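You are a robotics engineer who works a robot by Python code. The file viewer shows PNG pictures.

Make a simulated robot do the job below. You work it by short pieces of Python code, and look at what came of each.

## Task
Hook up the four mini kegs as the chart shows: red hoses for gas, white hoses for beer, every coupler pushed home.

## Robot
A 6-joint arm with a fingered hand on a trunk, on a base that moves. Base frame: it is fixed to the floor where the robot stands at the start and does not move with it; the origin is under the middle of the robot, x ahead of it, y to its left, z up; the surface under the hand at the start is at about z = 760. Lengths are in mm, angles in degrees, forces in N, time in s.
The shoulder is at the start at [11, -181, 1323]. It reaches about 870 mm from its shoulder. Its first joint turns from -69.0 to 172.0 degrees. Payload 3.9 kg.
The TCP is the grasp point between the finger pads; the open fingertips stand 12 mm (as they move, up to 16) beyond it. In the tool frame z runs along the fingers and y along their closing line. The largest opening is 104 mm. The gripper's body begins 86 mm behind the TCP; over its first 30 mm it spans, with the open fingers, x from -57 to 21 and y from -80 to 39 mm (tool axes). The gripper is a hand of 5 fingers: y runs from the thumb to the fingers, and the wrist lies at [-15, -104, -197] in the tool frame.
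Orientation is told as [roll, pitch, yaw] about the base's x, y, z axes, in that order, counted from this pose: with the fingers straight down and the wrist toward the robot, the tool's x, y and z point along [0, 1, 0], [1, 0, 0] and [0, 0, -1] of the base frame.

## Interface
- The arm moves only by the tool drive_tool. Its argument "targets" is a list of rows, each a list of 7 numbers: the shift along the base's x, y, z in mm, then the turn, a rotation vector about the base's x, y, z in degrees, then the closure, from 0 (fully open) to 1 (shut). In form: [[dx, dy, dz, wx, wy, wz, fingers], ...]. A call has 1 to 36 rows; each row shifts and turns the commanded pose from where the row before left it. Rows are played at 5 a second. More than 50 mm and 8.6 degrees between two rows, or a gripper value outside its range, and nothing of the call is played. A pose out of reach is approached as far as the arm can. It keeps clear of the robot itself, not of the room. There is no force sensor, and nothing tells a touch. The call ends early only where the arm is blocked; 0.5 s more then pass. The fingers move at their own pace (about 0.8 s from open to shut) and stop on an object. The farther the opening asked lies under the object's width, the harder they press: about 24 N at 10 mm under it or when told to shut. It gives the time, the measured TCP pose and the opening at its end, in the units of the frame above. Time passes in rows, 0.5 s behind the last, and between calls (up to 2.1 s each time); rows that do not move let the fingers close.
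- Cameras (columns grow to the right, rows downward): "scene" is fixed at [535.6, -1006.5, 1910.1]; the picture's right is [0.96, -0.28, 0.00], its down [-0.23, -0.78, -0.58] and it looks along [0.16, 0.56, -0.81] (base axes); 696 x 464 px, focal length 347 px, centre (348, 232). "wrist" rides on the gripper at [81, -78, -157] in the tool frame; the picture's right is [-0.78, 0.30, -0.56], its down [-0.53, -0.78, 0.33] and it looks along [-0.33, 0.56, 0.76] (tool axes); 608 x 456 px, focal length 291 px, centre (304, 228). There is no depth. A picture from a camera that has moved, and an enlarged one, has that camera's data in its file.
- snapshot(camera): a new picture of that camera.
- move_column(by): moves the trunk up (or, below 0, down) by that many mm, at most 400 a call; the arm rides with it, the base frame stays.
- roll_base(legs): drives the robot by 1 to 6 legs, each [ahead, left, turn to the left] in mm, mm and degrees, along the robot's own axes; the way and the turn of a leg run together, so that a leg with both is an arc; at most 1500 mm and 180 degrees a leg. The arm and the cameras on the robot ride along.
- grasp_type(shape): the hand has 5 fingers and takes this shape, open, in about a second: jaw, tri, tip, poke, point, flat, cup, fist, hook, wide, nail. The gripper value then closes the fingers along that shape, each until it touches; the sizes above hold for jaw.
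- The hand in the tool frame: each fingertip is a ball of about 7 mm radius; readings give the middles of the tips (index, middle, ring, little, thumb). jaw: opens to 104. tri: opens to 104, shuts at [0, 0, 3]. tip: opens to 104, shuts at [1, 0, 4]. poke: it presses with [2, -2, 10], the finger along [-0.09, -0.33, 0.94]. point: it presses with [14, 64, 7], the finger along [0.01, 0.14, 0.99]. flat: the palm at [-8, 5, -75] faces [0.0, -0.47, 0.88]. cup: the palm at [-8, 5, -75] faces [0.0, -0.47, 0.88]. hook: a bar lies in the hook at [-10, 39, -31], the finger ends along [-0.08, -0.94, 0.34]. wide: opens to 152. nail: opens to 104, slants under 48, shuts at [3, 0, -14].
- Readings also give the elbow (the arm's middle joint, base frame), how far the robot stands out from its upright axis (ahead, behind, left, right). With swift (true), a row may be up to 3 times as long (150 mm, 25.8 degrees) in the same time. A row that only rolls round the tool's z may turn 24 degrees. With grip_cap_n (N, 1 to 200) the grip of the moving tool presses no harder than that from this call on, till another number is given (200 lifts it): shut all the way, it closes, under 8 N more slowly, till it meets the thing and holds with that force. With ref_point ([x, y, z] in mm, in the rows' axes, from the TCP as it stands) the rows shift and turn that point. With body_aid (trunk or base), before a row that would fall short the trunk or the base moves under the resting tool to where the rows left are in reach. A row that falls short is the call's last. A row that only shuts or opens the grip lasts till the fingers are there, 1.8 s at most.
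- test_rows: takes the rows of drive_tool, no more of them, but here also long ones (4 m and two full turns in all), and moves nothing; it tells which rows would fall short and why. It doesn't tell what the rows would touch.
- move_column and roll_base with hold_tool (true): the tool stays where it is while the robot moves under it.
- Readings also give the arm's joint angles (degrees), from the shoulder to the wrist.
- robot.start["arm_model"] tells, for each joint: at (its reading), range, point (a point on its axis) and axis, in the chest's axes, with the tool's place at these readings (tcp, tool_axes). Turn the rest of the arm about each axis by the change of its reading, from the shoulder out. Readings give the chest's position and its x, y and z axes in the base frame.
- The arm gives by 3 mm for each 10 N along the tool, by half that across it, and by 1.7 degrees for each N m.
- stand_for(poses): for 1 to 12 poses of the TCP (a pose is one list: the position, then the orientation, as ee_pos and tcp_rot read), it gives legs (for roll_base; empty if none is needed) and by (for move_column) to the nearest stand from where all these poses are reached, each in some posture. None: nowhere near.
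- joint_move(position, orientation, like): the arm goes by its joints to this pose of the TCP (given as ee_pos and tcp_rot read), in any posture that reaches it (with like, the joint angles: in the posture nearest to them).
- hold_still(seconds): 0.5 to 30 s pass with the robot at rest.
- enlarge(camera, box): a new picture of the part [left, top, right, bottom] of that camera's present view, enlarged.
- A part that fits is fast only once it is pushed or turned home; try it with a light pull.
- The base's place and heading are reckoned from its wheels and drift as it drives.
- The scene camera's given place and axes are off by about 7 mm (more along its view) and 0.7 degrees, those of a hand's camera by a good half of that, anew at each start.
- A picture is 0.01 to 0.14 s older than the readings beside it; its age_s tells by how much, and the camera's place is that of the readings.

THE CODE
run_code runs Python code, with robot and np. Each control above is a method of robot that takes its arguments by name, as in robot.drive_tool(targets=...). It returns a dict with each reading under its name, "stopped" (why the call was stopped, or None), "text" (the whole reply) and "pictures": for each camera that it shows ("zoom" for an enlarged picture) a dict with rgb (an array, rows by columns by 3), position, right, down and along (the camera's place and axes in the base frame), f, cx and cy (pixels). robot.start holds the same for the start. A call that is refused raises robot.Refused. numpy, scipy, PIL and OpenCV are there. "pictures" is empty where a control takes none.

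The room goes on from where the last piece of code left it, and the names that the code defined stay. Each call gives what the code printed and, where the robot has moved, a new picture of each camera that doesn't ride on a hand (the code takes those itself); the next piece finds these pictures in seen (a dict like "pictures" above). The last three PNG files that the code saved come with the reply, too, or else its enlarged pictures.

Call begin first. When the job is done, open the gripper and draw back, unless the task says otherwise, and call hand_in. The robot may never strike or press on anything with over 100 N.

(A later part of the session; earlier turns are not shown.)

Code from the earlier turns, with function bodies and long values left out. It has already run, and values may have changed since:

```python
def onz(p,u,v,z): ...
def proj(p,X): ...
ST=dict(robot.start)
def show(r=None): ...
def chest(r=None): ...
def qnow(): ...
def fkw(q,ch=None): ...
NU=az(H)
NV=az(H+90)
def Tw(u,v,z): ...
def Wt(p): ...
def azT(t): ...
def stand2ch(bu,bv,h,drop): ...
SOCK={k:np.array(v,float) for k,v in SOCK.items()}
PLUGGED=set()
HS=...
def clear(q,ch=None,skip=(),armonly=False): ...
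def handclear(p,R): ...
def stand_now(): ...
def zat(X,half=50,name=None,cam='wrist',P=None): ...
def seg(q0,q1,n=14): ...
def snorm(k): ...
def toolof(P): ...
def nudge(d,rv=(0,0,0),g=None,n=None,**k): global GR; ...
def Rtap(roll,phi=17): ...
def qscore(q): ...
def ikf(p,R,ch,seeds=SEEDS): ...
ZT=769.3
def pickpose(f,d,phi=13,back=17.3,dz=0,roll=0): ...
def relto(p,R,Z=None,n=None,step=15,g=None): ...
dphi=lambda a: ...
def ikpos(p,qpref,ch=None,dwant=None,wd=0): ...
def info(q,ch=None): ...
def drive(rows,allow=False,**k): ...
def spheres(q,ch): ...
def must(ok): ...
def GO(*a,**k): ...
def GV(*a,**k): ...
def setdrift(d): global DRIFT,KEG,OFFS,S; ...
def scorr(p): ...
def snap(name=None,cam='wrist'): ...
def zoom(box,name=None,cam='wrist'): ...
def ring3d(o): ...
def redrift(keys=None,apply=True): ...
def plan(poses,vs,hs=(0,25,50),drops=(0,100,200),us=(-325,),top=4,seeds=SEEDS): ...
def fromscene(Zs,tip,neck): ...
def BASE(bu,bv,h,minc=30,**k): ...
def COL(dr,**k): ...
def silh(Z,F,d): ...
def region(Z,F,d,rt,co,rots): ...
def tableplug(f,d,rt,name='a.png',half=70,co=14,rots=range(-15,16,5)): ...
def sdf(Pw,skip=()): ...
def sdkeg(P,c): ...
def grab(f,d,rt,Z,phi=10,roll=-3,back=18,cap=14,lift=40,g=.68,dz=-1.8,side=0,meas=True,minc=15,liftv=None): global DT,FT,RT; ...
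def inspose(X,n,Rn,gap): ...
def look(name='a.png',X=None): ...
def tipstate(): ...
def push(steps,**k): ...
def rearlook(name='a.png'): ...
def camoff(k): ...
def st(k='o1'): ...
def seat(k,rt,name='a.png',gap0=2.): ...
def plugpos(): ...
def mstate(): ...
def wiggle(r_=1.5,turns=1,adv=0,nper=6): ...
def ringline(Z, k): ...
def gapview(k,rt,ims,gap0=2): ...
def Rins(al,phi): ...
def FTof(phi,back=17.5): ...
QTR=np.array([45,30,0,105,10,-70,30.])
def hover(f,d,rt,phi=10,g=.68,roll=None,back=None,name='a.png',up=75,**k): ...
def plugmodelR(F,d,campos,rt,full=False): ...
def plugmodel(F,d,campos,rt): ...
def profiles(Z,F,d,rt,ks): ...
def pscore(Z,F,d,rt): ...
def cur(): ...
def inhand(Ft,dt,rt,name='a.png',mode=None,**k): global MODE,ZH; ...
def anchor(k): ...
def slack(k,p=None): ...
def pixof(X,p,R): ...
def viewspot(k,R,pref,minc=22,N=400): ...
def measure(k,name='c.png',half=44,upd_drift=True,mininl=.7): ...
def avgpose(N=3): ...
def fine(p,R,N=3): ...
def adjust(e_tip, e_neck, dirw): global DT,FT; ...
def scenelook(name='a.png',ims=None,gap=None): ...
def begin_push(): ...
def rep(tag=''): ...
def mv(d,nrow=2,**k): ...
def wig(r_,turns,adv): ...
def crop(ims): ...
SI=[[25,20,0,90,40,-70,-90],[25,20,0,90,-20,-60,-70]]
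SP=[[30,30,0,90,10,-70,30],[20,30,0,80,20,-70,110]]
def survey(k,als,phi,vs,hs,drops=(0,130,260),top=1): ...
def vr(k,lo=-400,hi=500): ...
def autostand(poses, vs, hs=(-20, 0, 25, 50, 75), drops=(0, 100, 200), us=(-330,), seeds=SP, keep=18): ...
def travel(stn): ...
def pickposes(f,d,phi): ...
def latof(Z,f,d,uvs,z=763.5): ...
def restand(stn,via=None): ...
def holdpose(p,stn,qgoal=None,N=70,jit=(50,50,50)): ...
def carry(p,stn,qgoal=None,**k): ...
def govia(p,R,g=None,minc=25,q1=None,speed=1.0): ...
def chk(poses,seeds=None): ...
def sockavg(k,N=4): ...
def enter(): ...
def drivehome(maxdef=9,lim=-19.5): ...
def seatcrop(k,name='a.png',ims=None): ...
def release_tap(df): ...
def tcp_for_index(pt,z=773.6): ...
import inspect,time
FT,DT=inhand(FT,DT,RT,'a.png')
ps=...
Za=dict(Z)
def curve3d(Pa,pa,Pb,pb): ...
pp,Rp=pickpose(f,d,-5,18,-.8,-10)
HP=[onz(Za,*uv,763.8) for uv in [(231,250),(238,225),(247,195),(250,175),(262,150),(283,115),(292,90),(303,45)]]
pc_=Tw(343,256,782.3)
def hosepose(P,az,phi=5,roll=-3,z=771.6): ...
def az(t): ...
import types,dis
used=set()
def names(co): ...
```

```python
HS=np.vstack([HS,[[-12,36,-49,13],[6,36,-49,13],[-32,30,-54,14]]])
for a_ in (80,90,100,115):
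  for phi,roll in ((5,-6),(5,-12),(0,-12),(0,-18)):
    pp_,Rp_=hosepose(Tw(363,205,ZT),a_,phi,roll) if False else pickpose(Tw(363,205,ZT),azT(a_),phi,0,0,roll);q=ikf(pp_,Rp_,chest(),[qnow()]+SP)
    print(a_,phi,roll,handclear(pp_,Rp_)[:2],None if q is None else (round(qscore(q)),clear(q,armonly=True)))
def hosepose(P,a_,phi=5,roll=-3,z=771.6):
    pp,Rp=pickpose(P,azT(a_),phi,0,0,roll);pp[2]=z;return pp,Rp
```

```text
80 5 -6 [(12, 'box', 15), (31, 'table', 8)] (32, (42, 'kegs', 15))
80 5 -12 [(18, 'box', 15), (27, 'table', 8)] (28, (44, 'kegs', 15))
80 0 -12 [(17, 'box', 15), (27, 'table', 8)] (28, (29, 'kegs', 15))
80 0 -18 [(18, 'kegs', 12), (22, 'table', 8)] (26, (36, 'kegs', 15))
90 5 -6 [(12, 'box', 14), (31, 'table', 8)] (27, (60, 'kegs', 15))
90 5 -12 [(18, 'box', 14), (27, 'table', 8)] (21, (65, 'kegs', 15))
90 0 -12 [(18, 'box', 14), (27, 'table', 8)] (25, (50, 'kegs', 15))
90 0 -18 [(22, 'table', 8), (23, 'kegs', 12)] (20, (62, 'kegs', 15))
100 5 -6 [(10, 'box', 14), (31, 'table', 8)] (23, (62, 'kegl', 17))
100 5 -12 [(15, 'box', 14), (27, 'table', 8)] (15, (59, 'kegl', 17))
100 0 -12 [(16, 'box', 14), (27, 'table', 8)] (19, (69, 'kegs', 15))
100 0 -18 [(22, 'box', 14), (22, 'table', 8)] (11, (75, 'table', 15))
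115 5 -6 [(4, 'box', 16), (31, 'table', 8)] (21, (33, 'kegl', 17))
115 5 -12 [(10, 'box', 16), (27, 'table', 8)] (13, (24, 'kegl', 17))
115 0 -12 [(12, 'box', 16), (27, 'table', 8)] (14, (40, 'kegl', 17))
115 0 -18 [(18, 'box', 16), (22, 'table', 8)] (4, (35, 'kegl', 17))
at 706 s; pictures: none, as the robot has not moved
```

```python
pp_,Rp_=hosepose(Tw(361,214,ZT),92,6,-6)
GV(pp_+[0,0,30]-NU*8,Rp_,g=.78,minc=10)
Z=snap()
for uv in [(288,275),(297,310)]: pass
Z=zat(cur()[0],90,'a.png')
print(Wt(toolof(Z)[0]),[np.round(proj(Z,h)) for h in HP[:4]])
```

```text
t 708.4 pos [617.6, 303.7, 802.4] rot [5.9, -5.7, 9.8] gap 21.7 q [2.1, 29.0, 0.0, 77.1, 0.7, -45.2, 52.3] base [-58.2, 248.0, 53.0] stop None
[353.4 214.4 802.7] [array([109., 195.]), array([209., 238.]), array([316., 287.]), array([379., 305.])]
at 708 s; pictures: scene, a.png
```

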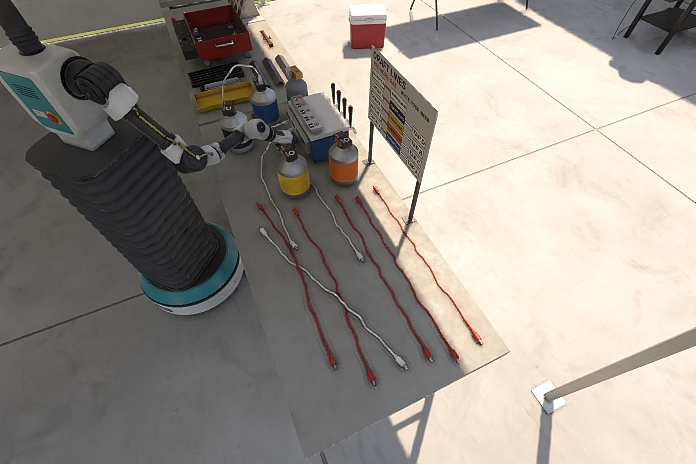

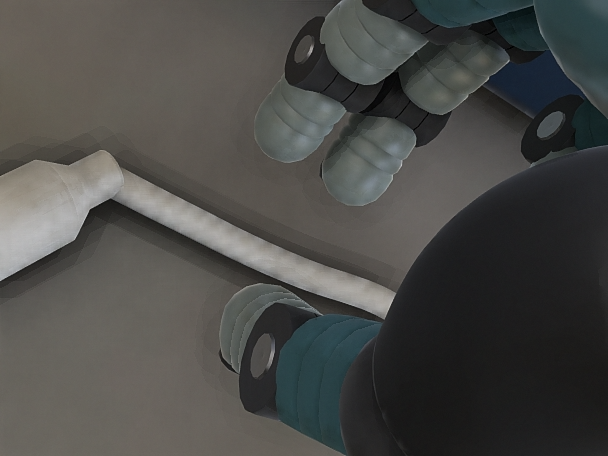

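```python
print(Wt(onz(Z,220,234,765)),Wt(onz(Z,300,274,764)))
pp_,Rp_=hosepose(Tw(362,214,ZT),92,6,-6)
relto(pp_+[0,0,14],Rp_,Z);relto(pp_,Rp_,step=7);print(toolof(snap())[0]-pp_)
nudge([0,0,0],g=1.,grip_cap_n=14);print(ST['finger_gap'])
Z=zat(cur()[0],90,'a.png')
nudge(-NU*28-NV*55+[0,0,.5],n=8);print(ST['finger_gap'],Wt(cur()[0]))
Z=snap('b.png')
```

```text
[363.7 218.  765. ] [365.2 196.5 764. ]
[ 1.  -0.8  3.4]
0.0
0.0 [333.9 158.3 775. ]
at 714 s; pictures: scene, a.png, b.png
```

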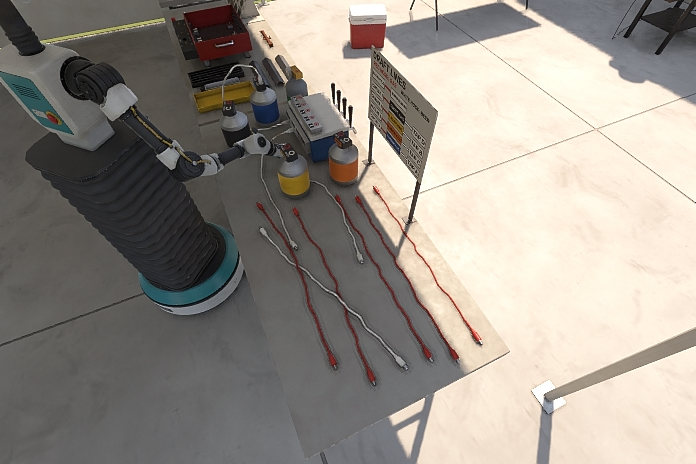

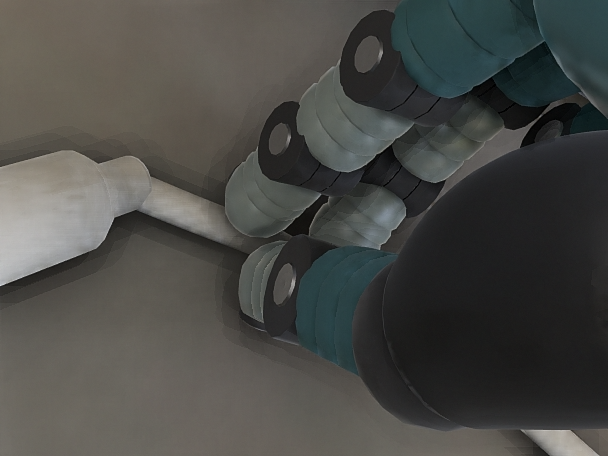

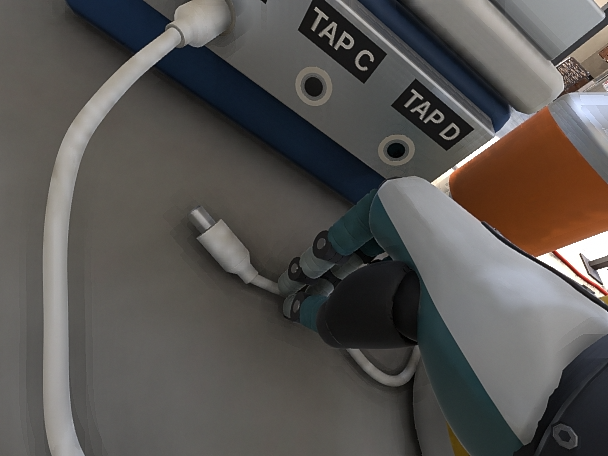

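```python
nudge([0,0,0],g=.85);nudge([0,0,6],g=.8,n=2);nudge([0,0,40]-NU*8,g=.72,n=3)
Z=snap('b.png');print(Wt(cur()[0]))
```

```text
[327.  157.9 817.4]
at 717 s; pictures: scene, b.png
```

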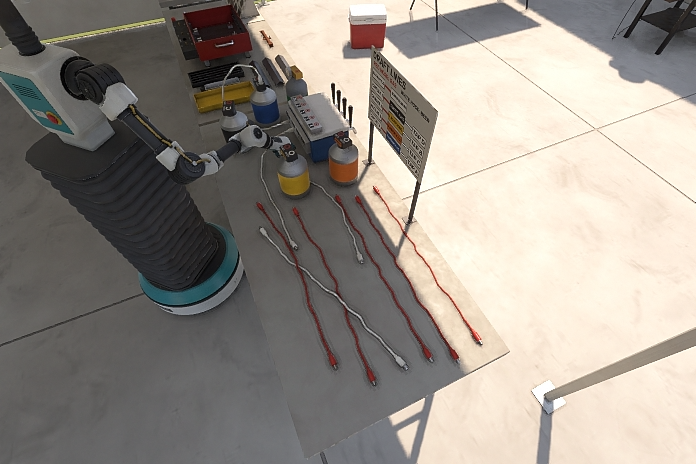

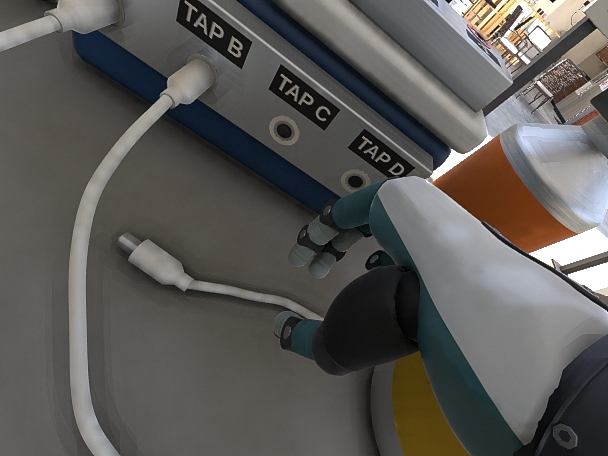

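```python
f,d=fromscene(Z,(121,237),(189,284))
f,d,Z=tableplug(f,d,5.0,'a.png',half=60,co=6)
ps=pickposes(f,d,10);chk(ps,SP)
```

```text
scene plug [322.3 257.9 769.3] 83.2 53
plug [321.8 258.6 769.4] az 82.7 contrast 0.74 score 0.38 free-fit z 771.1 tilt 2.7
Traceback (most recent call last):
  File "code169", line 2, in <module>
    f,d,Z=tableplug(f,d,5.0,'a.png',half=60,co=6)
          ~~~~~~~~~^^^^^^^^^^^^^^^^^^^^^^^^^^^^^^
  File "code74", line 24, in tableplug
    if q<.45: raise Halt('poor plug fit')
              ^^^^^^^^^^^^^^^^^^^^^^^^^^^
Halt: poor plug fit
at 717 s; pictures: a.png
```

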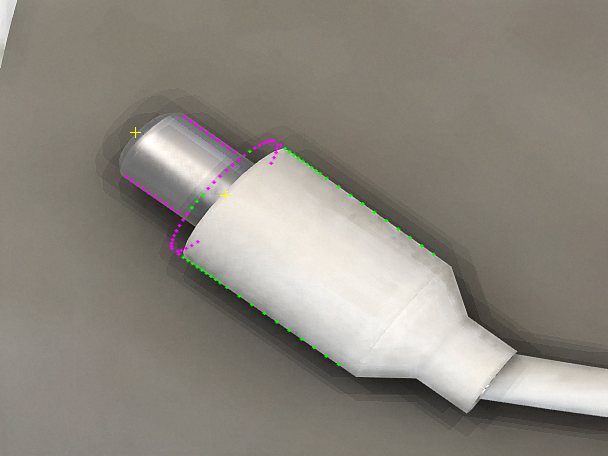

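```python
Za=snap()
f=Tw(321.5,256.6,ZT);d=azT(82.7)
ps=pickposes(f,d,10);chk(ps,SP)
pp,Rp=ps[0];GV(pp+[0,0,45]-d*25+NU*8,Rp,g=.72,minc=10)
Zb=snap('a.png')
```

```text
hand [(31, 'table', 8), (33, 'kegs', 12), (40, 'plB', 15)]
   (array([  2.,  23.,   0.,  75.,  -8., -46.,  65.]), 29, (29, 'kegs', 15), [(31, 'table', 8), (33, 'kegs', 12)])
   (array([ -6.,  33.,   0.,  95.,   2., -59.,  67.]), 43, (78, 'kegs', 15), [(62, 'box', 15), (69, 'kegs', 12)])
t 718.3 pos [588.4, 298.6, 816.5] rot [10.1, -3.0, 0.7] gap 26.8 q [-3.0, 29.5, 0.0, 86.4, -0.9, -53.4, 65.3] base [-58.2, 248.1, 53.0] stop None
at 718 s; pictures: scene, a.png
```

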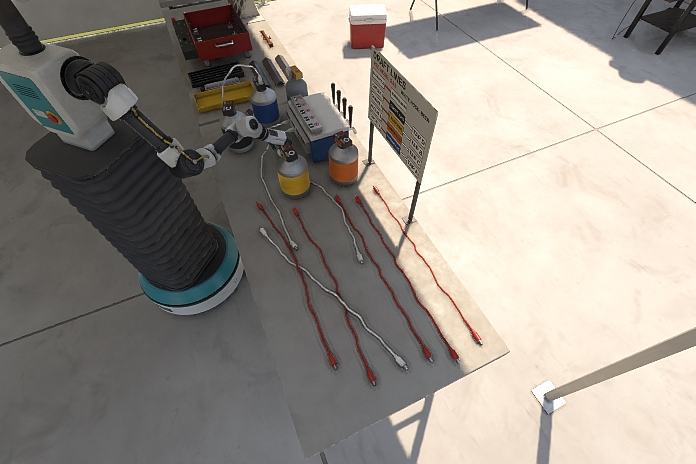

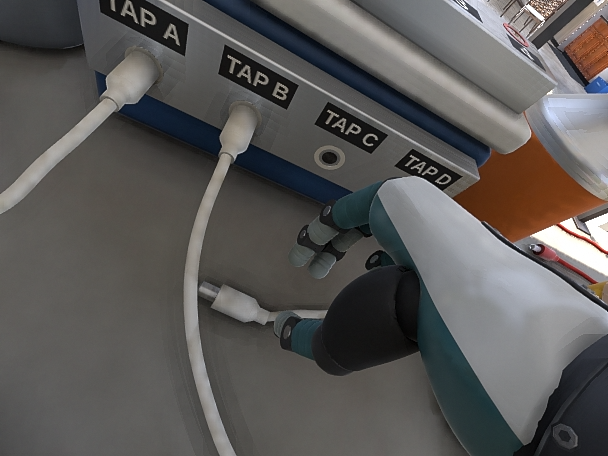

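```python
curve3d(Zb,[(222,165),(207,205),(195,245),(190,290),(193,340),(205,390),(225,450)],Za,[(165,103),(130,138),(100,180),(85,215),(78,260),(78,330),(82,405),(105,450)])
f,d,Z=tableplug(f,d,5.0,'a.png',half=60,co=4)
```

```text
(222, 165) 0.2 [373.  284.3 842. ]
(207, 205) 0.3 [345.1 282.8 838.6]
(195, 245) 0.3 [323.1 280.2 832.6]
(190, 290) 0.1 [301.5 273.9 827.5]
(193, 340) 0.0 [281.9 263.1 814.6]
(205, 390) 0.2 [262.5 248.3 805.1]
(225, 450) 0.1 [240.  229.5 801.6]
plug [322.  255.3 769.5] az 82.7 contrast 0.77 score 0.57 free-fit z 770.9 tilt -0.5
at 718 s; pictures: a.png
```

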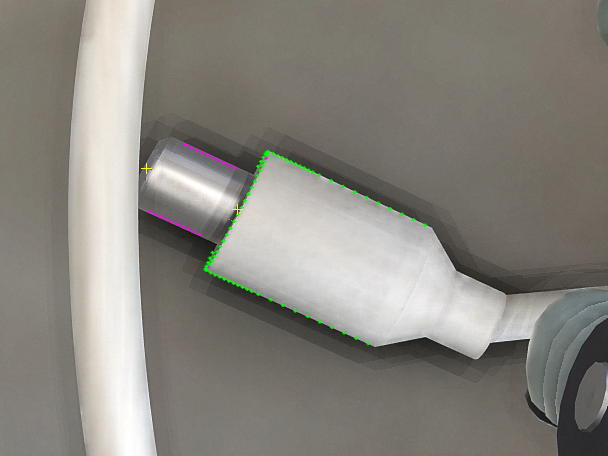

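```python
grab(f,d,5.0,Z,back=20.5,cap=10,g=.72,dz=-3,roll=-1,side=2,lift=25,minc=10,liftv=np.array([0,0,25])-NV*12)
```

```text
plug [321.  258.1 769.4] az 82.6 contrast 0.61 score 0.61 free-fit z 769.8 tilt -0.1
err [ 1.2 -0.   2.6]
gap 18.6 [[8.2, 15.3, 3.0], [-8.6, 14.5, 2.1]] [1.0, -12.4, 2.3]
gap 15.4
inhand F [20.4 -0.1  7.7] phi 9.5 yaw -4.3 score 0.62 axis@pinch [-0.   1.5  4.2] back 20.8 tips y 1.0 gap 15.4 | alt [(0.62, -0.0, 0.0), (0.62, -0.0, 0.0), (0.62, -0.0, 0.0)]
at 724 s; pictures: scene, a.png, b.png
```

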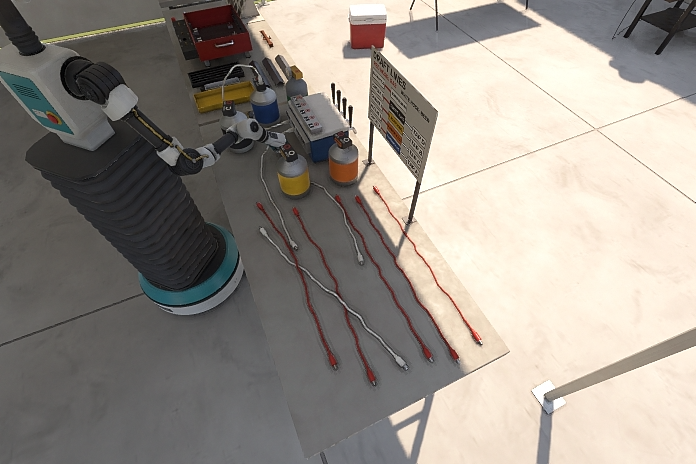

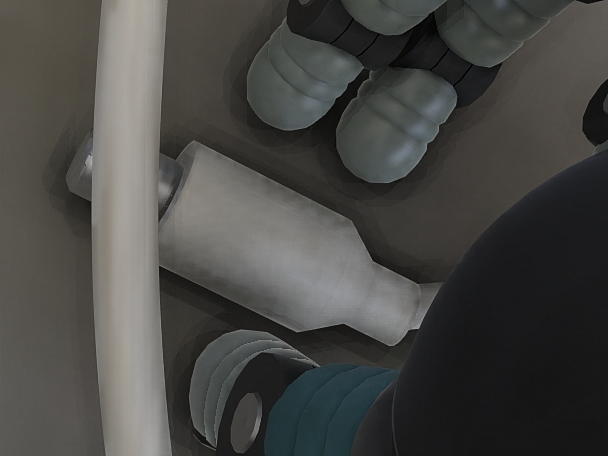

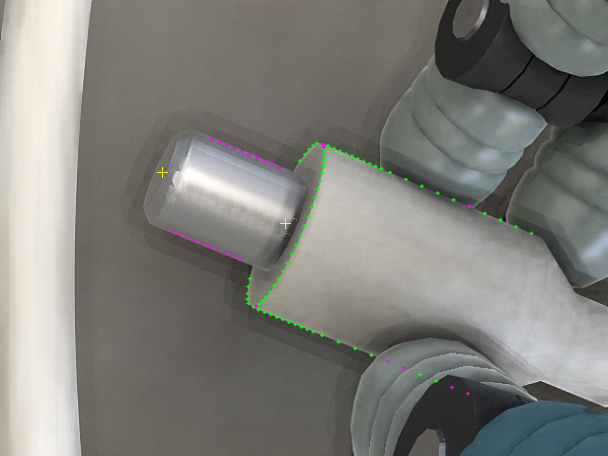

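```python
n=snorm('C');Rn=Rtap(45,10);pC,RC=inspose(SOCK['C'],n,Rn,60)
qg=ikf(pC,RC,chest(),SP[1:]);print(info(qg))
nudge([0,0,35]-NV*15,n=3)
for q in seg(qnow(),qg,4): print('   ',info(q))
GV(pC,RC,q1=qg,speed=.7)
FT,DT=inhand(FT,DT,RT,'a.png')
X,o=measure('C','b.png')
```

```text
q[7, 40, 0, 84, 42, -83, 140] T[324, 218, 845] det -0.94 d[100, 0, 0] z[16, 69, -71] cl(73, 'kegl', 5)
    q[-1, 34, 0, 88, 12, -63, 83] T[322, 215, 832] det -0.91 d[39, 90, 19] z[-2, 38, -92] cl(48, 'box', 15)
    q[2, 36, 0, 87, 22, -70, 102] T[324, 218, 834] det -0.94 d[71, 66, 24] z[0, 55, -83] cl(53, 'box', 15)
    q[4, 38, 0, 85, 32, -77, 121] T[326, 218, 839] det -0.95 d[92, 34, 17] z[7, 66, -75] cl(66, 'box', 15)
    q[7, 40, 0, 84, 42, -83, 140] T[324, 217, 845] det -0.94 d[100, 0, 0] z[16, 69, -71] cl(73, 'kegl', 5)
t 729.7 pos [585.8, 305.5, 844.4] rot [5.0, 44.8, -88.2] gap 12.6 q [6.4, 39.7, 0.0, 85.0, 41.5, -83.9, 141.0] base [-58.2, 248.0, 53.0] stop None
inhand F [19.8 -0.9  8.1] phi 8.8 yaw -4.8 score 0.58 axis@pinch [-0.2  0.8  5. ] back 20.2 tips y -0.1 gap 12.6 | alt [(0.58, -0.1, 0.7), (0.58, 0.1, 0.1), (0.57, -0.1, 0.6)]
socket C [681.2 318.1 843.5] vs map [-0.1 -1.1  2.2] z-based [ 0.2 -0.1  0. ] inl 1.0 elev 12
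at 731 s; pictures: scene, a.png, b.png
```

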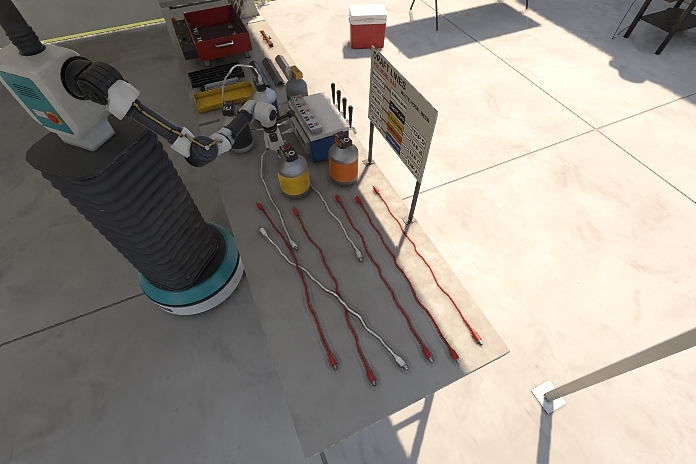

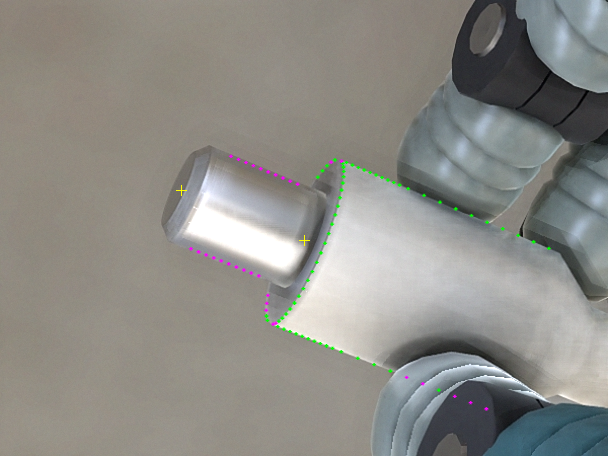

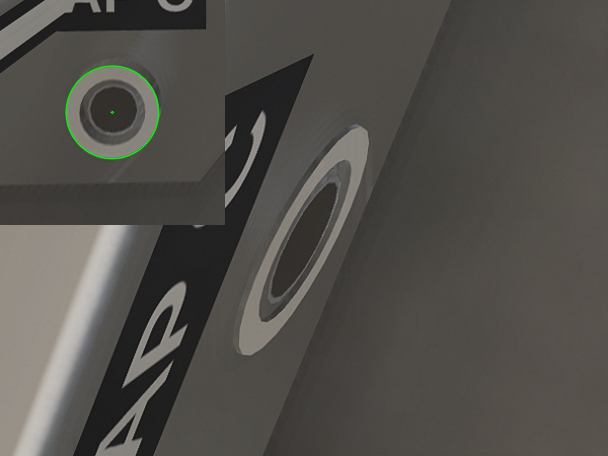

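```python
XS=np.array([681.4,319.0,841.9])
p,R=inspose(XS,n,Rn,14);relto(p,R,step=20)
FT,DT=inhand(FT,DT,RT,'a.png')
p,R=inspose(XS,n,Rn,3);fine(p,R)
g_,df=enter()
seatcrop('C','b.png')
```

```text
inhand F [19.9 -0.9  8. ] phi 8.5 yaw -4.8 score 0.59 axis@pinch [-0.2  0.8  5. ] back 20.3 tips y -0.1 gap 12.1 | alt [(0.58, 0.0, 0.0), (0.58, 0.0, 0.3), (0.58, 0.1, 0.3)]
  fine [11.3  1.   0.6] [ 0.  -0.   0.2]
  start tip 3.2 deficit 0.6 side [ 0.1 -0.5 -0.4] lat [ 0.2 -1.1 -1. ] gap 12.1 idx [ 8.4 12.8  3.8] th [ -0.5 -13.4   3.1]
   tip -1.2 deficit 0.4 side [-0.1  0.6 -1. ] lat [-0.   0.1 -1.5] gap 11.5 idx [ 8.4 12.8  3.8] th [ -0.5 -13.4   3.1]
   tip -3.7 deficit 1.9 side [ 0.1 -0.5 -0.8] lat [ 0.1 -1.  -1.4] gap 10.8 idx [ 8.3 12.5  3.9] th [ -0.6 -12.9   1.2]
at 740 s; pictures: scene, a.png, b.png
```

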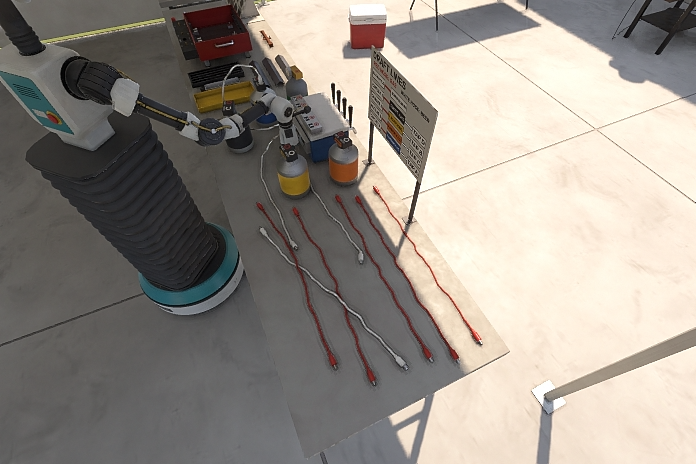

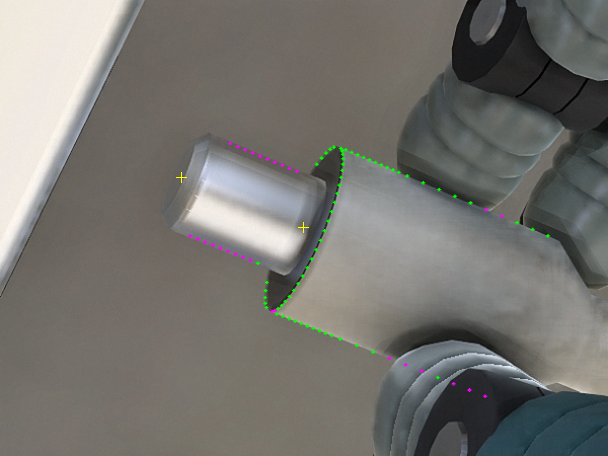

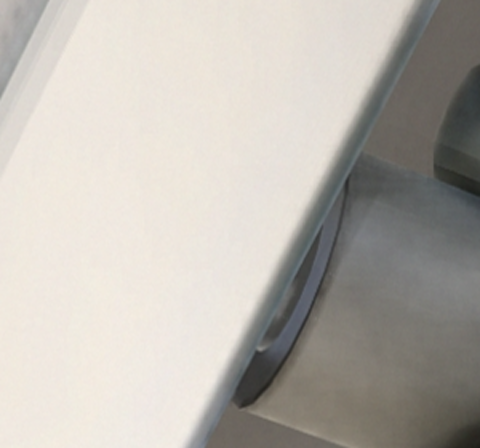

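```python
g_,df=drivehome()
Z=zat(cur()[0],70,'a.png')
scenelook('b.png')
```

```text
tip -7.8 deficit 0.4 side [ 0.  -0.2  0.3] lat [ 0.1 -0.8 -0.2] gap 9.3 idx [ 8.6 12.3  4.7] th [ -1.9 -11.9   3.1]
   tip -9.1 deficit 1.5 side [ 0.1 -1.  -0.5] lat [ 0.2 -1.5 -1.1] gap 9.2 idx [ 8.6 12.3  4.7] th [ -2.3 -11.7   2.2]
   tip -10.3 deficit 2.8 side [ 0.2 -1.2 -0.5] lat [ 0.2 -1.7 -1.1] gap 9.2 idx [ 8.6 12.3  4.7] th [ -3.4 -11.7   2. ]
   tip -10.4 deficit 5.2 side [ 0.3 -1.8 -0.2] lat [ 0.3 -2.3 -1. ] gap 9.2 idx [ 8.6 12.3  4.7] th [ -3.4 -11.7   2. ]
   tip -12.8 deficit 5.3 side [ 0.2 -1.3 -1. ] lat [ 0.2 -1.7 -1.7] gap 8.9 idx [ 8.6 12.3  4.7] th [ -3.6 -12.1   1.8]
   tip -12.7 deficit 7.9 side [ 0.4 -2.5 -0.8] lat [ 0.4 -2.9 -1.5] gap 8.8 idx [ 8.6 12.3  4.7] th [ -3.6 -12.1   1.8]
   tip -13.4 deficit 8.6 side [ 0.2 -1.7 -0.9] lat [ 0.3 -2.2 -1.7] gap 8.9 idx [ 8.6 12.3  4.7] th [ -4.7 -11.4   1.7]
   tip -16.3 deficit 7.3 side [ 0.3 -1.8  0.1] lat [ 0.3 -2.3 -0.7] gap 8.8 idx [ 8.6 12.3  4.7] th [ -4.7 -11.4   1.7]
   tip -18.0 deficit 7.1 side [ 0.2 -1.6 -0.6] lat [ 0.3 -2.1 -1.3] gap 8.8 idx [ 8.6 12.3  4.7] th [ -4.7 -11.4   1.7]
   tip -18.2 deficit 8.4 side [ 0.2 -1.6 -0.6] lat [ 0.3 -2.  -1.4] gap 8.8 idx [ 8.6 12.3  4.7] th [ -4.7 -11.4   1.7]
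scene px/mm 6.3 tip gap -18.2
at 756 s; pictures: scene, a.png, b.png
```

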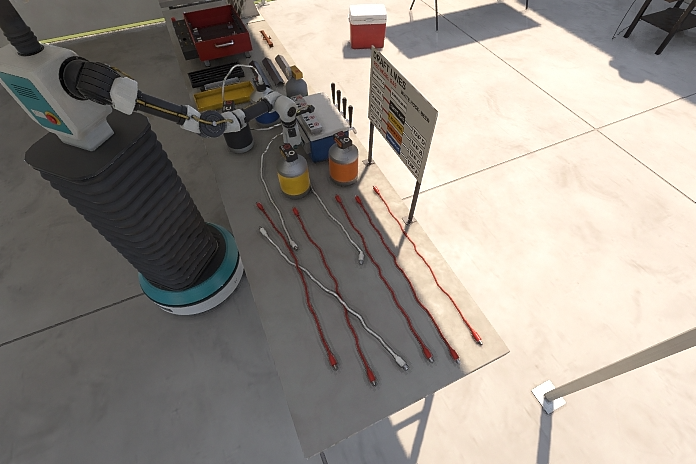

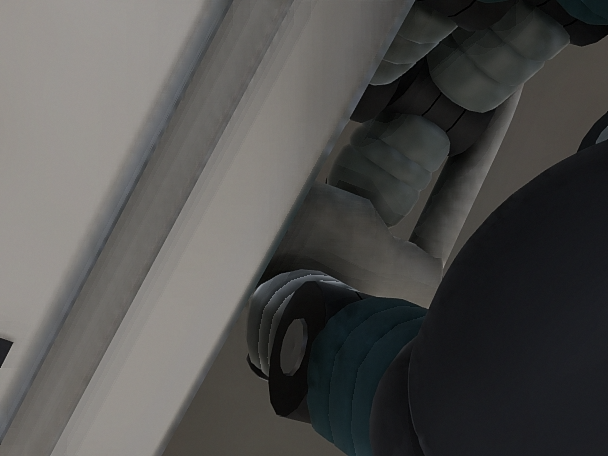

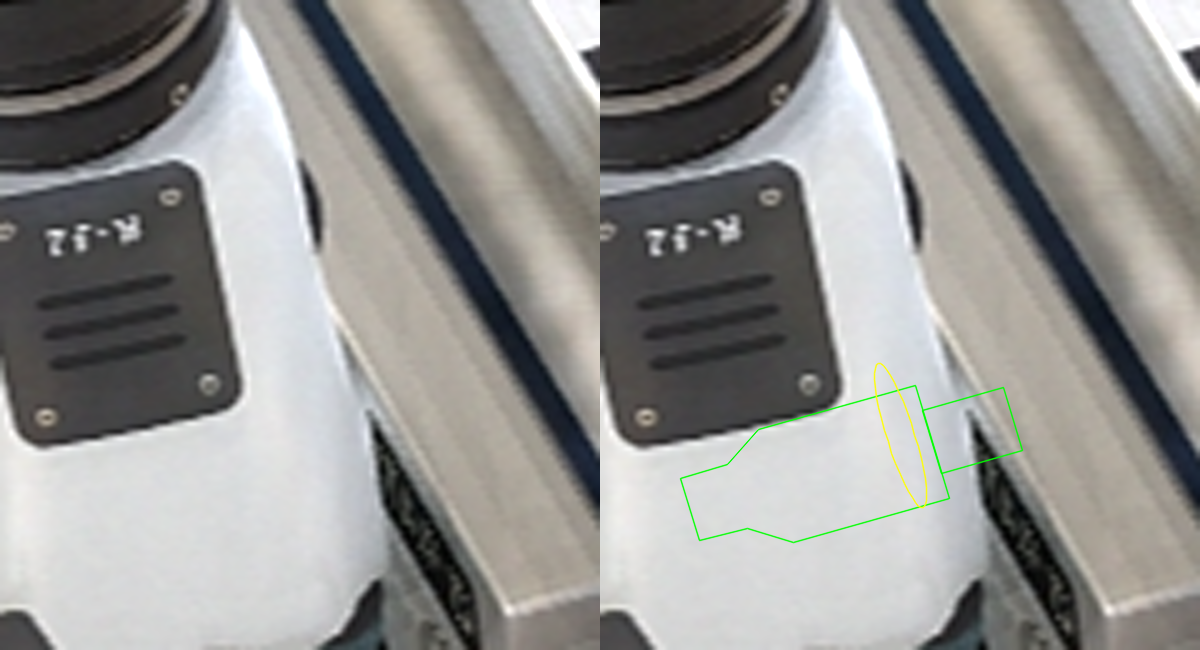

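```python
release_tap(df-2)
seatcrop('C','a.png');Z=snap('b.png');print(Wt(cur()[0]))
```

```text
[347.1 194.6 873.9]
at 761 s; pictures: scene, a.png, b.png
```

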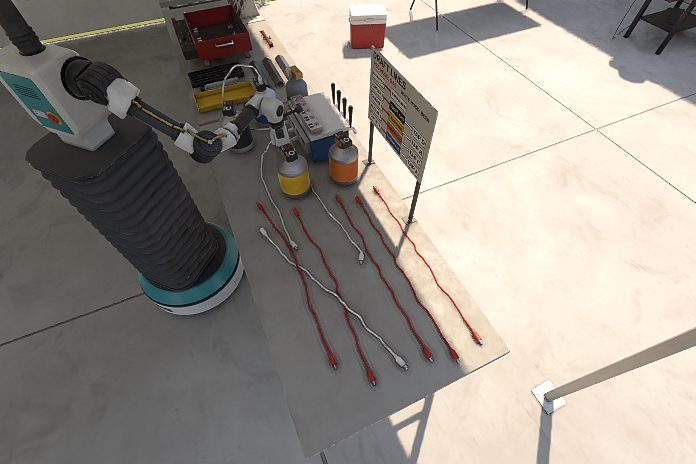

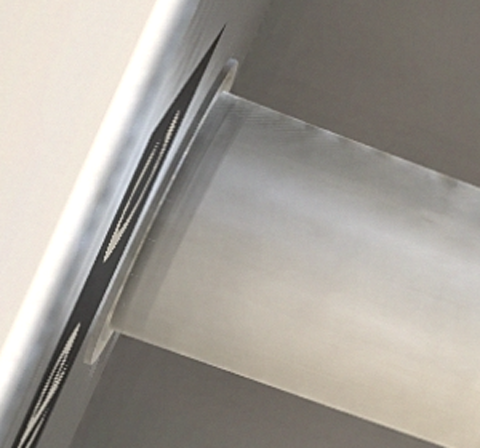

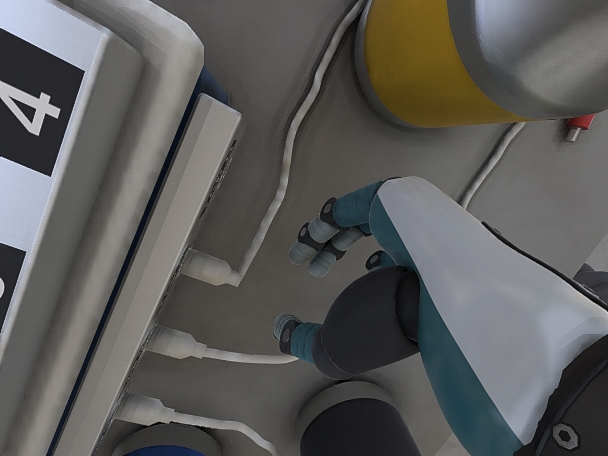

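```python
PLUGGED.add('C')
p,R=cur();nudge([0,0,60]-NU*40,n=3)
GV(*fkw(QTR),q1=QTR)
Zs=zoom([240,185,360,305],'a.png','scene');Zs2=zoom([300,170,500,400],'b.png','scene')
```

```text
t 767.0 pos [641.3, 486.4, 1334.9] rot [18.2, -42.5, 22.8] gap 31.5 q [45.3, 29.1, 0.0, 105.7, 9.1, -71.1, 29.5] base [-58.2, 248.0, 53.0] stop None
at 767 s; pictures: scene, a.png, b.png
```

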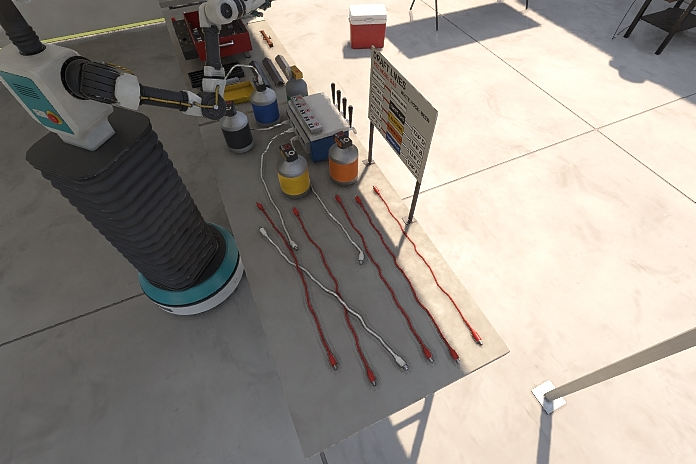

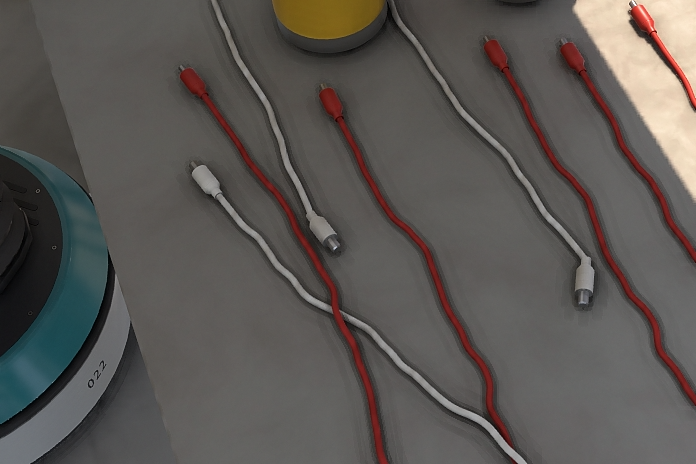

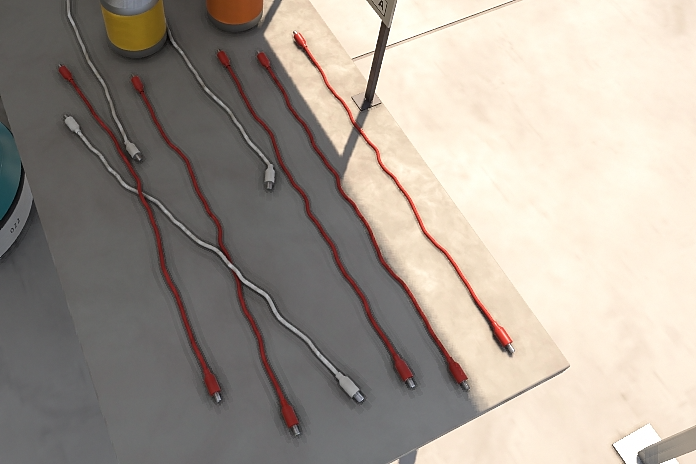

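```python
f1,d1=fromscene(Zs,(180,65),(206,96))
fw2,dw2=fromscene(Zs,(191,161),(219,195))
ps=pickposes(f1,d1,10)
o=plan(ps,vs=(-100,0,100,200,300),hs=(-20,0,25,45),drops=(0,100,200),us=(-330,),seeds=SP,top=5)
r=survey('IN',(-30,-15,0,15,30),10,vs=(200,300,400,500,600),hs=(0,25,50),top=2)
```

```text
scene plug [133.9 -34.8 769.3] 103.9 57
scene plug [ 107.9 -169.6  769.3] 104.6 57
hand [(31, 'table', 8), (71, 'kegl', 15), (282, 'box', 15)]
   (35.9, 36, (146, 'table', 17), (-330, 300, 0, 0), [[7, 27, 77, 53, -52, -26], [6, 36, 90, 56, -59, -16]])
   (32.4, 32, (150, 'table', 17), (-330, 300, 0, 100), [[3, 37, 99, 53, -59, -9], [4, 50, 106, 62, -61, 0]])
   (22.6, 23, (150, 'table', 17), (-330, 200, 0, 100), [[4, 19, 107, 35, -68, -6], [7, 30, 115, 42, -76, 4]])
   (22.2, 22, (145, 'table', 15), (-330, 100, 25, 0), [[-20, 24, 102, 19, -40, 21], [-28, 42, 116, 21, -43, 39]])
   (16.3, 16, (148, 'table', 17), (-330, 200, 0, 0), [[4, 14, 87, 35, -55, -18], [4, 21, 100, 38, -65, -9]])
IN phi 10 al -30 [(15, 'man', 9), (29, 'bottle', 14)]
   (5.3, 12, (18, 'kegs', 13), (-325, 500, 50, 0), [[-10, 51, 63, -71, -26, 51], [-21, 65, 79, -45, -35, 40]])
   (-2.0, 11, (7, 'kegs', 12), (-325, 200, 50, 0), [[35, 17, 36, -92, -29, 29], [33, 17, 54, -64, -33, -3]])
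IN phi 10 al -15 [(13, 'man', 9), (31, 'box', 8)]
   (3.9, 4, (40, 'kegs', 12), (-325, 600, 25, 0), [[23, 38, 62, 95, -16, -145], [20, 40, 76, 59, -18, -105]])
   (3.3, 19, (15, 'kegs', 15), (-325, 300, 50, 130), [[11, 41, 89, -21, -31, -21], [15, 48, 98, -7, -41, -29]])
IN phi 10 al 0 [(10, 'man', 8), (30, 'box', 15)]
   (17.7, 18, (47, 'kegs', 12), (-325, 600, 25, 130), [[23, 56, 77, 105, -30, -135], [25, 61, 84, 95, -31, -118]])
   (14.7, 19, (32, 'kegs', 12), (-325, 500, 25, 130), [[26, 40, 86, 70, -31, -113], [31, 44, 92, 63, -37, -100]])
IN phi 10 al 15 [(10, 'man', 8), (27, 'box', 7)]
   (33.0, 33, (81, 'box', 17), (-325, 400, 25, 130), [[37, 33, 78, 82, -45, -132], [41, 34, 84, 75, -50, -119]])
   (28.3, 28, (81, 'box', 17), (-325, 500, 25, 260), [[40, 62, 91, 102, -43, -119], [52, 60, 91, 94, -53, -109]])
IN phi 10 al 30 [(6, 'man', 7), (26, 'box', 7)]
   (24.0, 30, (46, 'man', 17), (-325, 500, 25, 260), [[55, 56, 71, 113, -69, -138], [66, 55, 71, 106, -75, -128]])
   (23.3, 39, (45, 'man', 17), (-325, 300, 25, 260), [[59, 29, 85, 79, -65, -120], [69, 29, 84, 75, -71, -113]])
at 767 s; pictures: none, as the robot has not moved
```

```python
travel((-330,310,3,90))
f,d,Z=hover(f1,d1,4.0,g=.72)
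Z2=snap('b.png')
```

```text
t 767.7 pos [641.2, 486.5, 1335.4] rot [18.2, -42.5, 22.8] gap 31.5 q [45.6, 29.0, 0.0, 105.3, 9.1, -71.1, 29.3] base [-58.2, 248.0, 53.0] stop None
stand (-331, 310, 4.2, 1.0) None
stand (-331, 310, 4.2, 90.0) None
t 775.6 pos [453.3, -15.0, 844.4] rot [9.9, -3.1, 22.0] gap 29.4 q [-5.0, 58.5, 0.0, 104.5, 65.7, -50.0, 2.7] base [-74.2, 302.4, 12.4] stop None
plug [138.9 -26.6 769.2] az 103.3 contrast 0.83 score 0.73 free-fit z 767.2 tilt -0.6
at 776 s; pictures: scene, a.png, b.png
```

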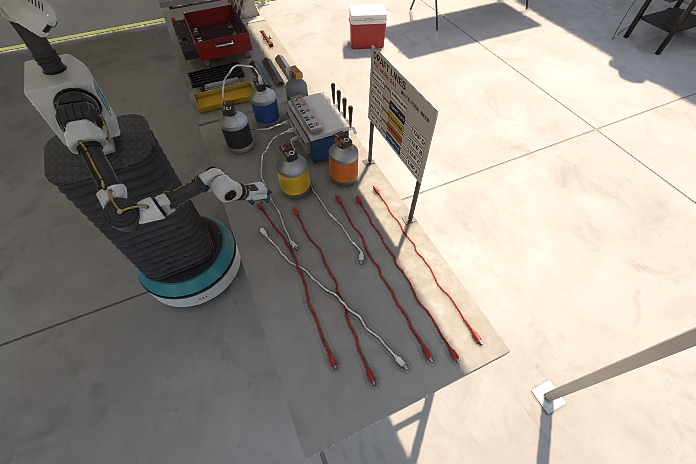

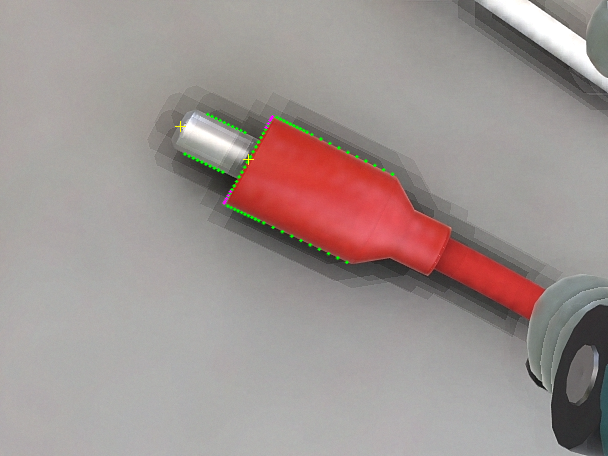

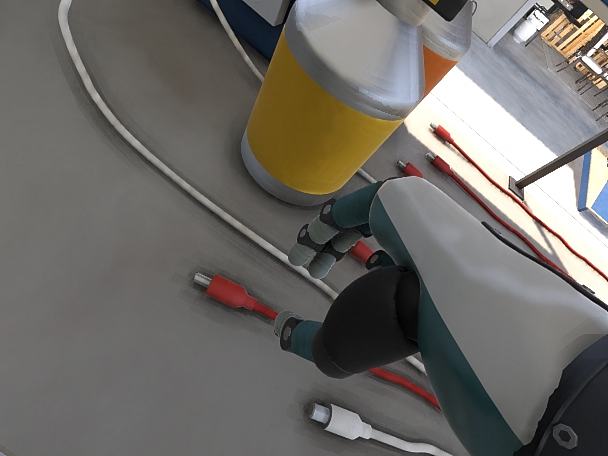

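```python
grab(f,d,4.0,Z,back=20.5,cap=10,g=.72,dz=-3,roll=-2,side=0)
n=snorm('IN');Rn=Rins(15,10);stn=(-330,400,25,130)
pI,RI=inspose(SOCK['IN'],n,Rn,70);qg=ikf(pI,RI,stand2ch(*stn),SI);print(info(qg,stand2ch(*stn)))
```

```text
plug [139.1 -26.3 769.3] az 103.3 contrast 0.75 score 0.67 free-fit z 769.7 tilt -0.7
err [0.6 1.2 3.4]
gap 18.3 [[8.0, 14.6, 2.9], [-8.8, 14.7, 3.5]] [1.3, -12.3, 1.8]
gap 17.5
inhand F [19.9  2.9  9.2] phi 7.9 yaw -0.6 score 0.66 axis@pinch [-0.4  3.1  6.4] back 20.4 tips y 1.4 gap 17.5 | alt [(0.66, -0.0, 0.1), (0.65, -0.0, 0.1), (0.65, -0.0, 0.1)]
q[41, 35, 0, 84, 78, -48, -122] T[483, 355, 1050] det -0.83 d[0, 0, -100] z[96, 26, -14] cl(81, 'bottle', 9)
at 782 s; pictures: scene, a.png, b.png
```

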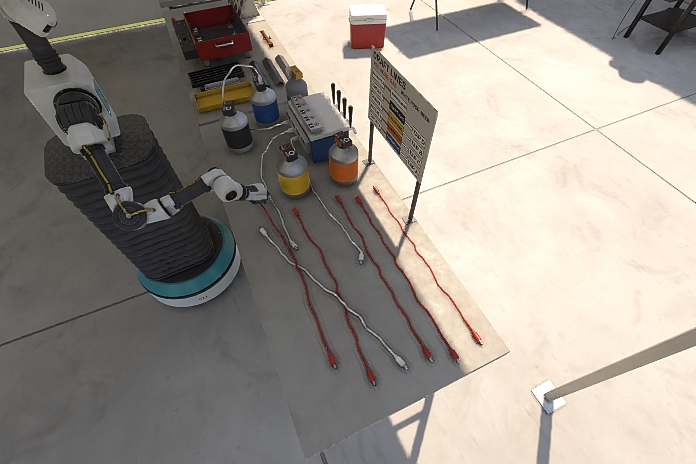

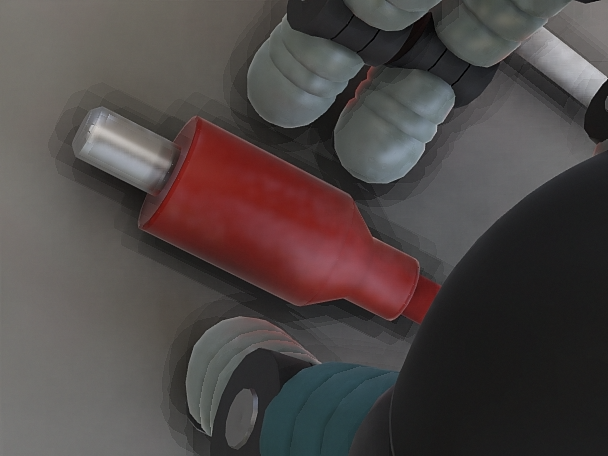

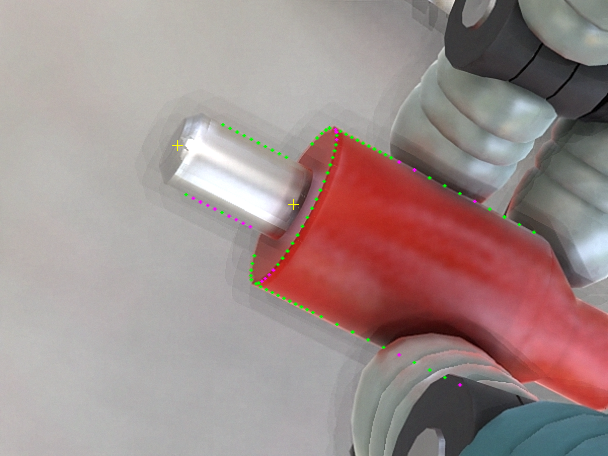

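```python
nudge([0,0,0],grip_cap_n=9)
q1=ikpos(Tw(190,40,980),qnow());print(info(q1))
GV(*fkw(q1),q1=q1,speed=.7)
b=holdpose(Tw(290,180,1080),stn,qg,jit=(40,40,25),N=120)
print(None if b is None else (b[1],info(b[4])))
```

```text
q[9, 51, 0, 120, 61, -60, 3] T[190, 40, 980] det -0.39 d[-45, 89, -4] z[22, 22, -95] cl(75, 'kegl', 16)
t 784.4 pos [479.9, 110.7, 979.7] rot [5.8, -17.1, 35.2] gap 17.5 q [9.9, 49.7, 0.0, 120.2, 60.0, -61.7, 3.4] base [-74.2, 302.4, 12.4] stop None
(np.float64(10.308264027558664), "q[61, 11, 0, 79, 43, -101, -24] T[321, 160, 1089] det -1.29 d[-71, 71, -4] z[4, 18, -98] cl(153, 'kegl', 8)")
at 784 s; pictures: scene
```

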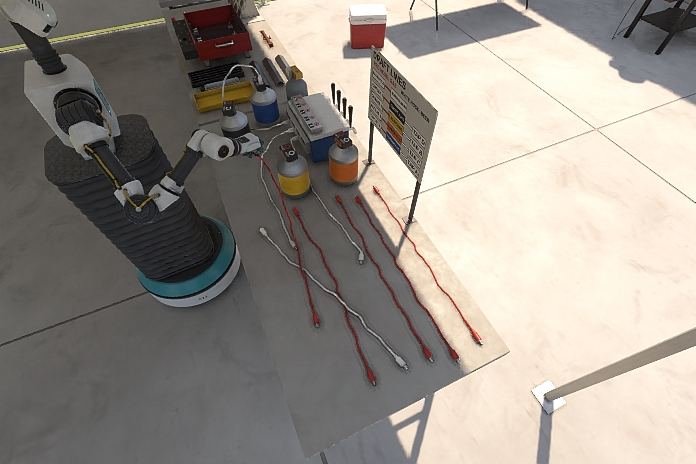

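```python
b=holdpose(Tw(310,270,1090),stn,qg,jit=(30,30,25),N=150)
print(None if b is None else (b[1],info(b[4])))
for q in seg(qnow(),b[4],4): print('   ',info(q))
```

```text
None
Traceback (most recent call last):
  File "code182", line 3, in <module>
    for q in seg(qnow(),b[4],4): print('   ',info(q))
                        ~^^^
TypeError: 'NoneType' object is not subscriptable
at 784 s; pictures: none, as the robot has not moved
```

```python
for P_ in [(260,140,1060),(280,200,1060),(300,200,1040),(240,100,1030)]:
    b=holdpose(Tw(*P_),stn,qg,jit=(25,30,25),N=100)
    print(P_,None if b is None else (b[1],info(b[4])))
```

```text
(260, 140, 1060) None
(280, 200, 1060) (np.float64(9.854133815048755), "q[58, 18, 0, 62, 91, -96, -70] T[299, 208, 1058] det -1.18 d[-96, 13, -23] z[13, 64, -76] cl(95, 'kegl', 34)")
(300, 200, 1040) (np.float64(16.448248538611566), "q[57, 14, 0, 71, 70, -90, -43] T[325, 209, 1056] det -1.29 d[-90, 44, 0] z[9, 48, -87] cl(131, 'kegl', 1)")
(240, 100, 1030) None
at 784 s; pictures: none, as the robot has not moved
```

```python
carry(Tw(305,215,1045),stn,qg,jit=(20,25,20),N=150)
show();print(stand_now(),Wt(cur()[0]))
FT,DT=inhand(FT,DT,RT,'a.png')
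pI,RI=inspose(SOCK['IN'],n,Rn,70);qg=ikf(pI,RI,chest(),SI)
for q in seg(qnow(),qg,5): print('   ',info(q))
```

```text
hold [ 322.2  214.8 1048.7] score 7
t 785.9 pos [559.9, 145.9, 1040.9] rot [6.3, -9.3, 39.8] gap 16.9 q [43.4, 26.1, 0.0, 97.8, 50.6, -94.8, -10.8] base [-74.2, 302.4, 12.4] stop None
t 788.1 pos [586.1, 300.3, 1048.1] rot [20.1, -9.6, 56.6] gap 16.9 q [62.5, 7.6, 0.0, 65.8, 51.1, -98.8, -23.8] base [-74.2, 302.4, 12.4] stop None
at new stand (array([ 40.,  62.,   0.,  85.,  95., -86., -13.]), 27, (147, 'man', 11))
stand (-331, 401, 24.6, 89.0) None
stand (-331, 401, 24.6, 130.0) None
t 795.3 pos [586.8, 298.9, 1050.3] rot [20.2, -9.6, 56.6] gap 14.1 q [43.3, 59.1, 0.0, 85.0, 91.7, -89.1, -12.0] base [-87.0, 392.2, 32.7] stop None
(-331, 401, 24.6, 130.0) [ 322.5  212.7 1050.3]
inhand F [17.5  0.9  1.9] phi 19.6 yaw -1.1 score 0.43 axis@pinch [ 2.5  1.2 -3.5] back 15.9 tips y 0.9 gap 14.1 | alt [(0.41, 6.0, 4.8), (0.4, 4.5, 2.1), (0.39, 5.0, 8.9)]
    q[45, 53, 0, 83, 87, -83, -32] T[359, 241, 1040] det -0.79 d[-81, 52, -26] z[9, 31, -95] cl(136, 'man', 11)
    q[46, 48, 0, 81, 82, -78, -53] T[397, 267, 1032] det -0.88 d[-75, 39, -54] z[35, 29, -89] cl(117, 'man', 8)
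    q[48, 42, 0, 79, 78, -72, -73] T[433, 296, 1030] det -0.95 d[-57, 27, -78] z[58, 27, -77] cl(94, 'man', 8)
    q[49, 37, 0, 77, 73, -66, -93] T[466, 327, 1035] det -1.00 d[-31, 14, -94] z[78, 26, -57] cl(88, 'man', 8)
    q[51, 31, 0, 75, 68, -61, -113] T[492, 360, 1046] det -1.03 d[0, 0, -100] z[91, 25, -34] cl(72, 'bottle', 9)
at 796 s; pictures: scene, a.png
```

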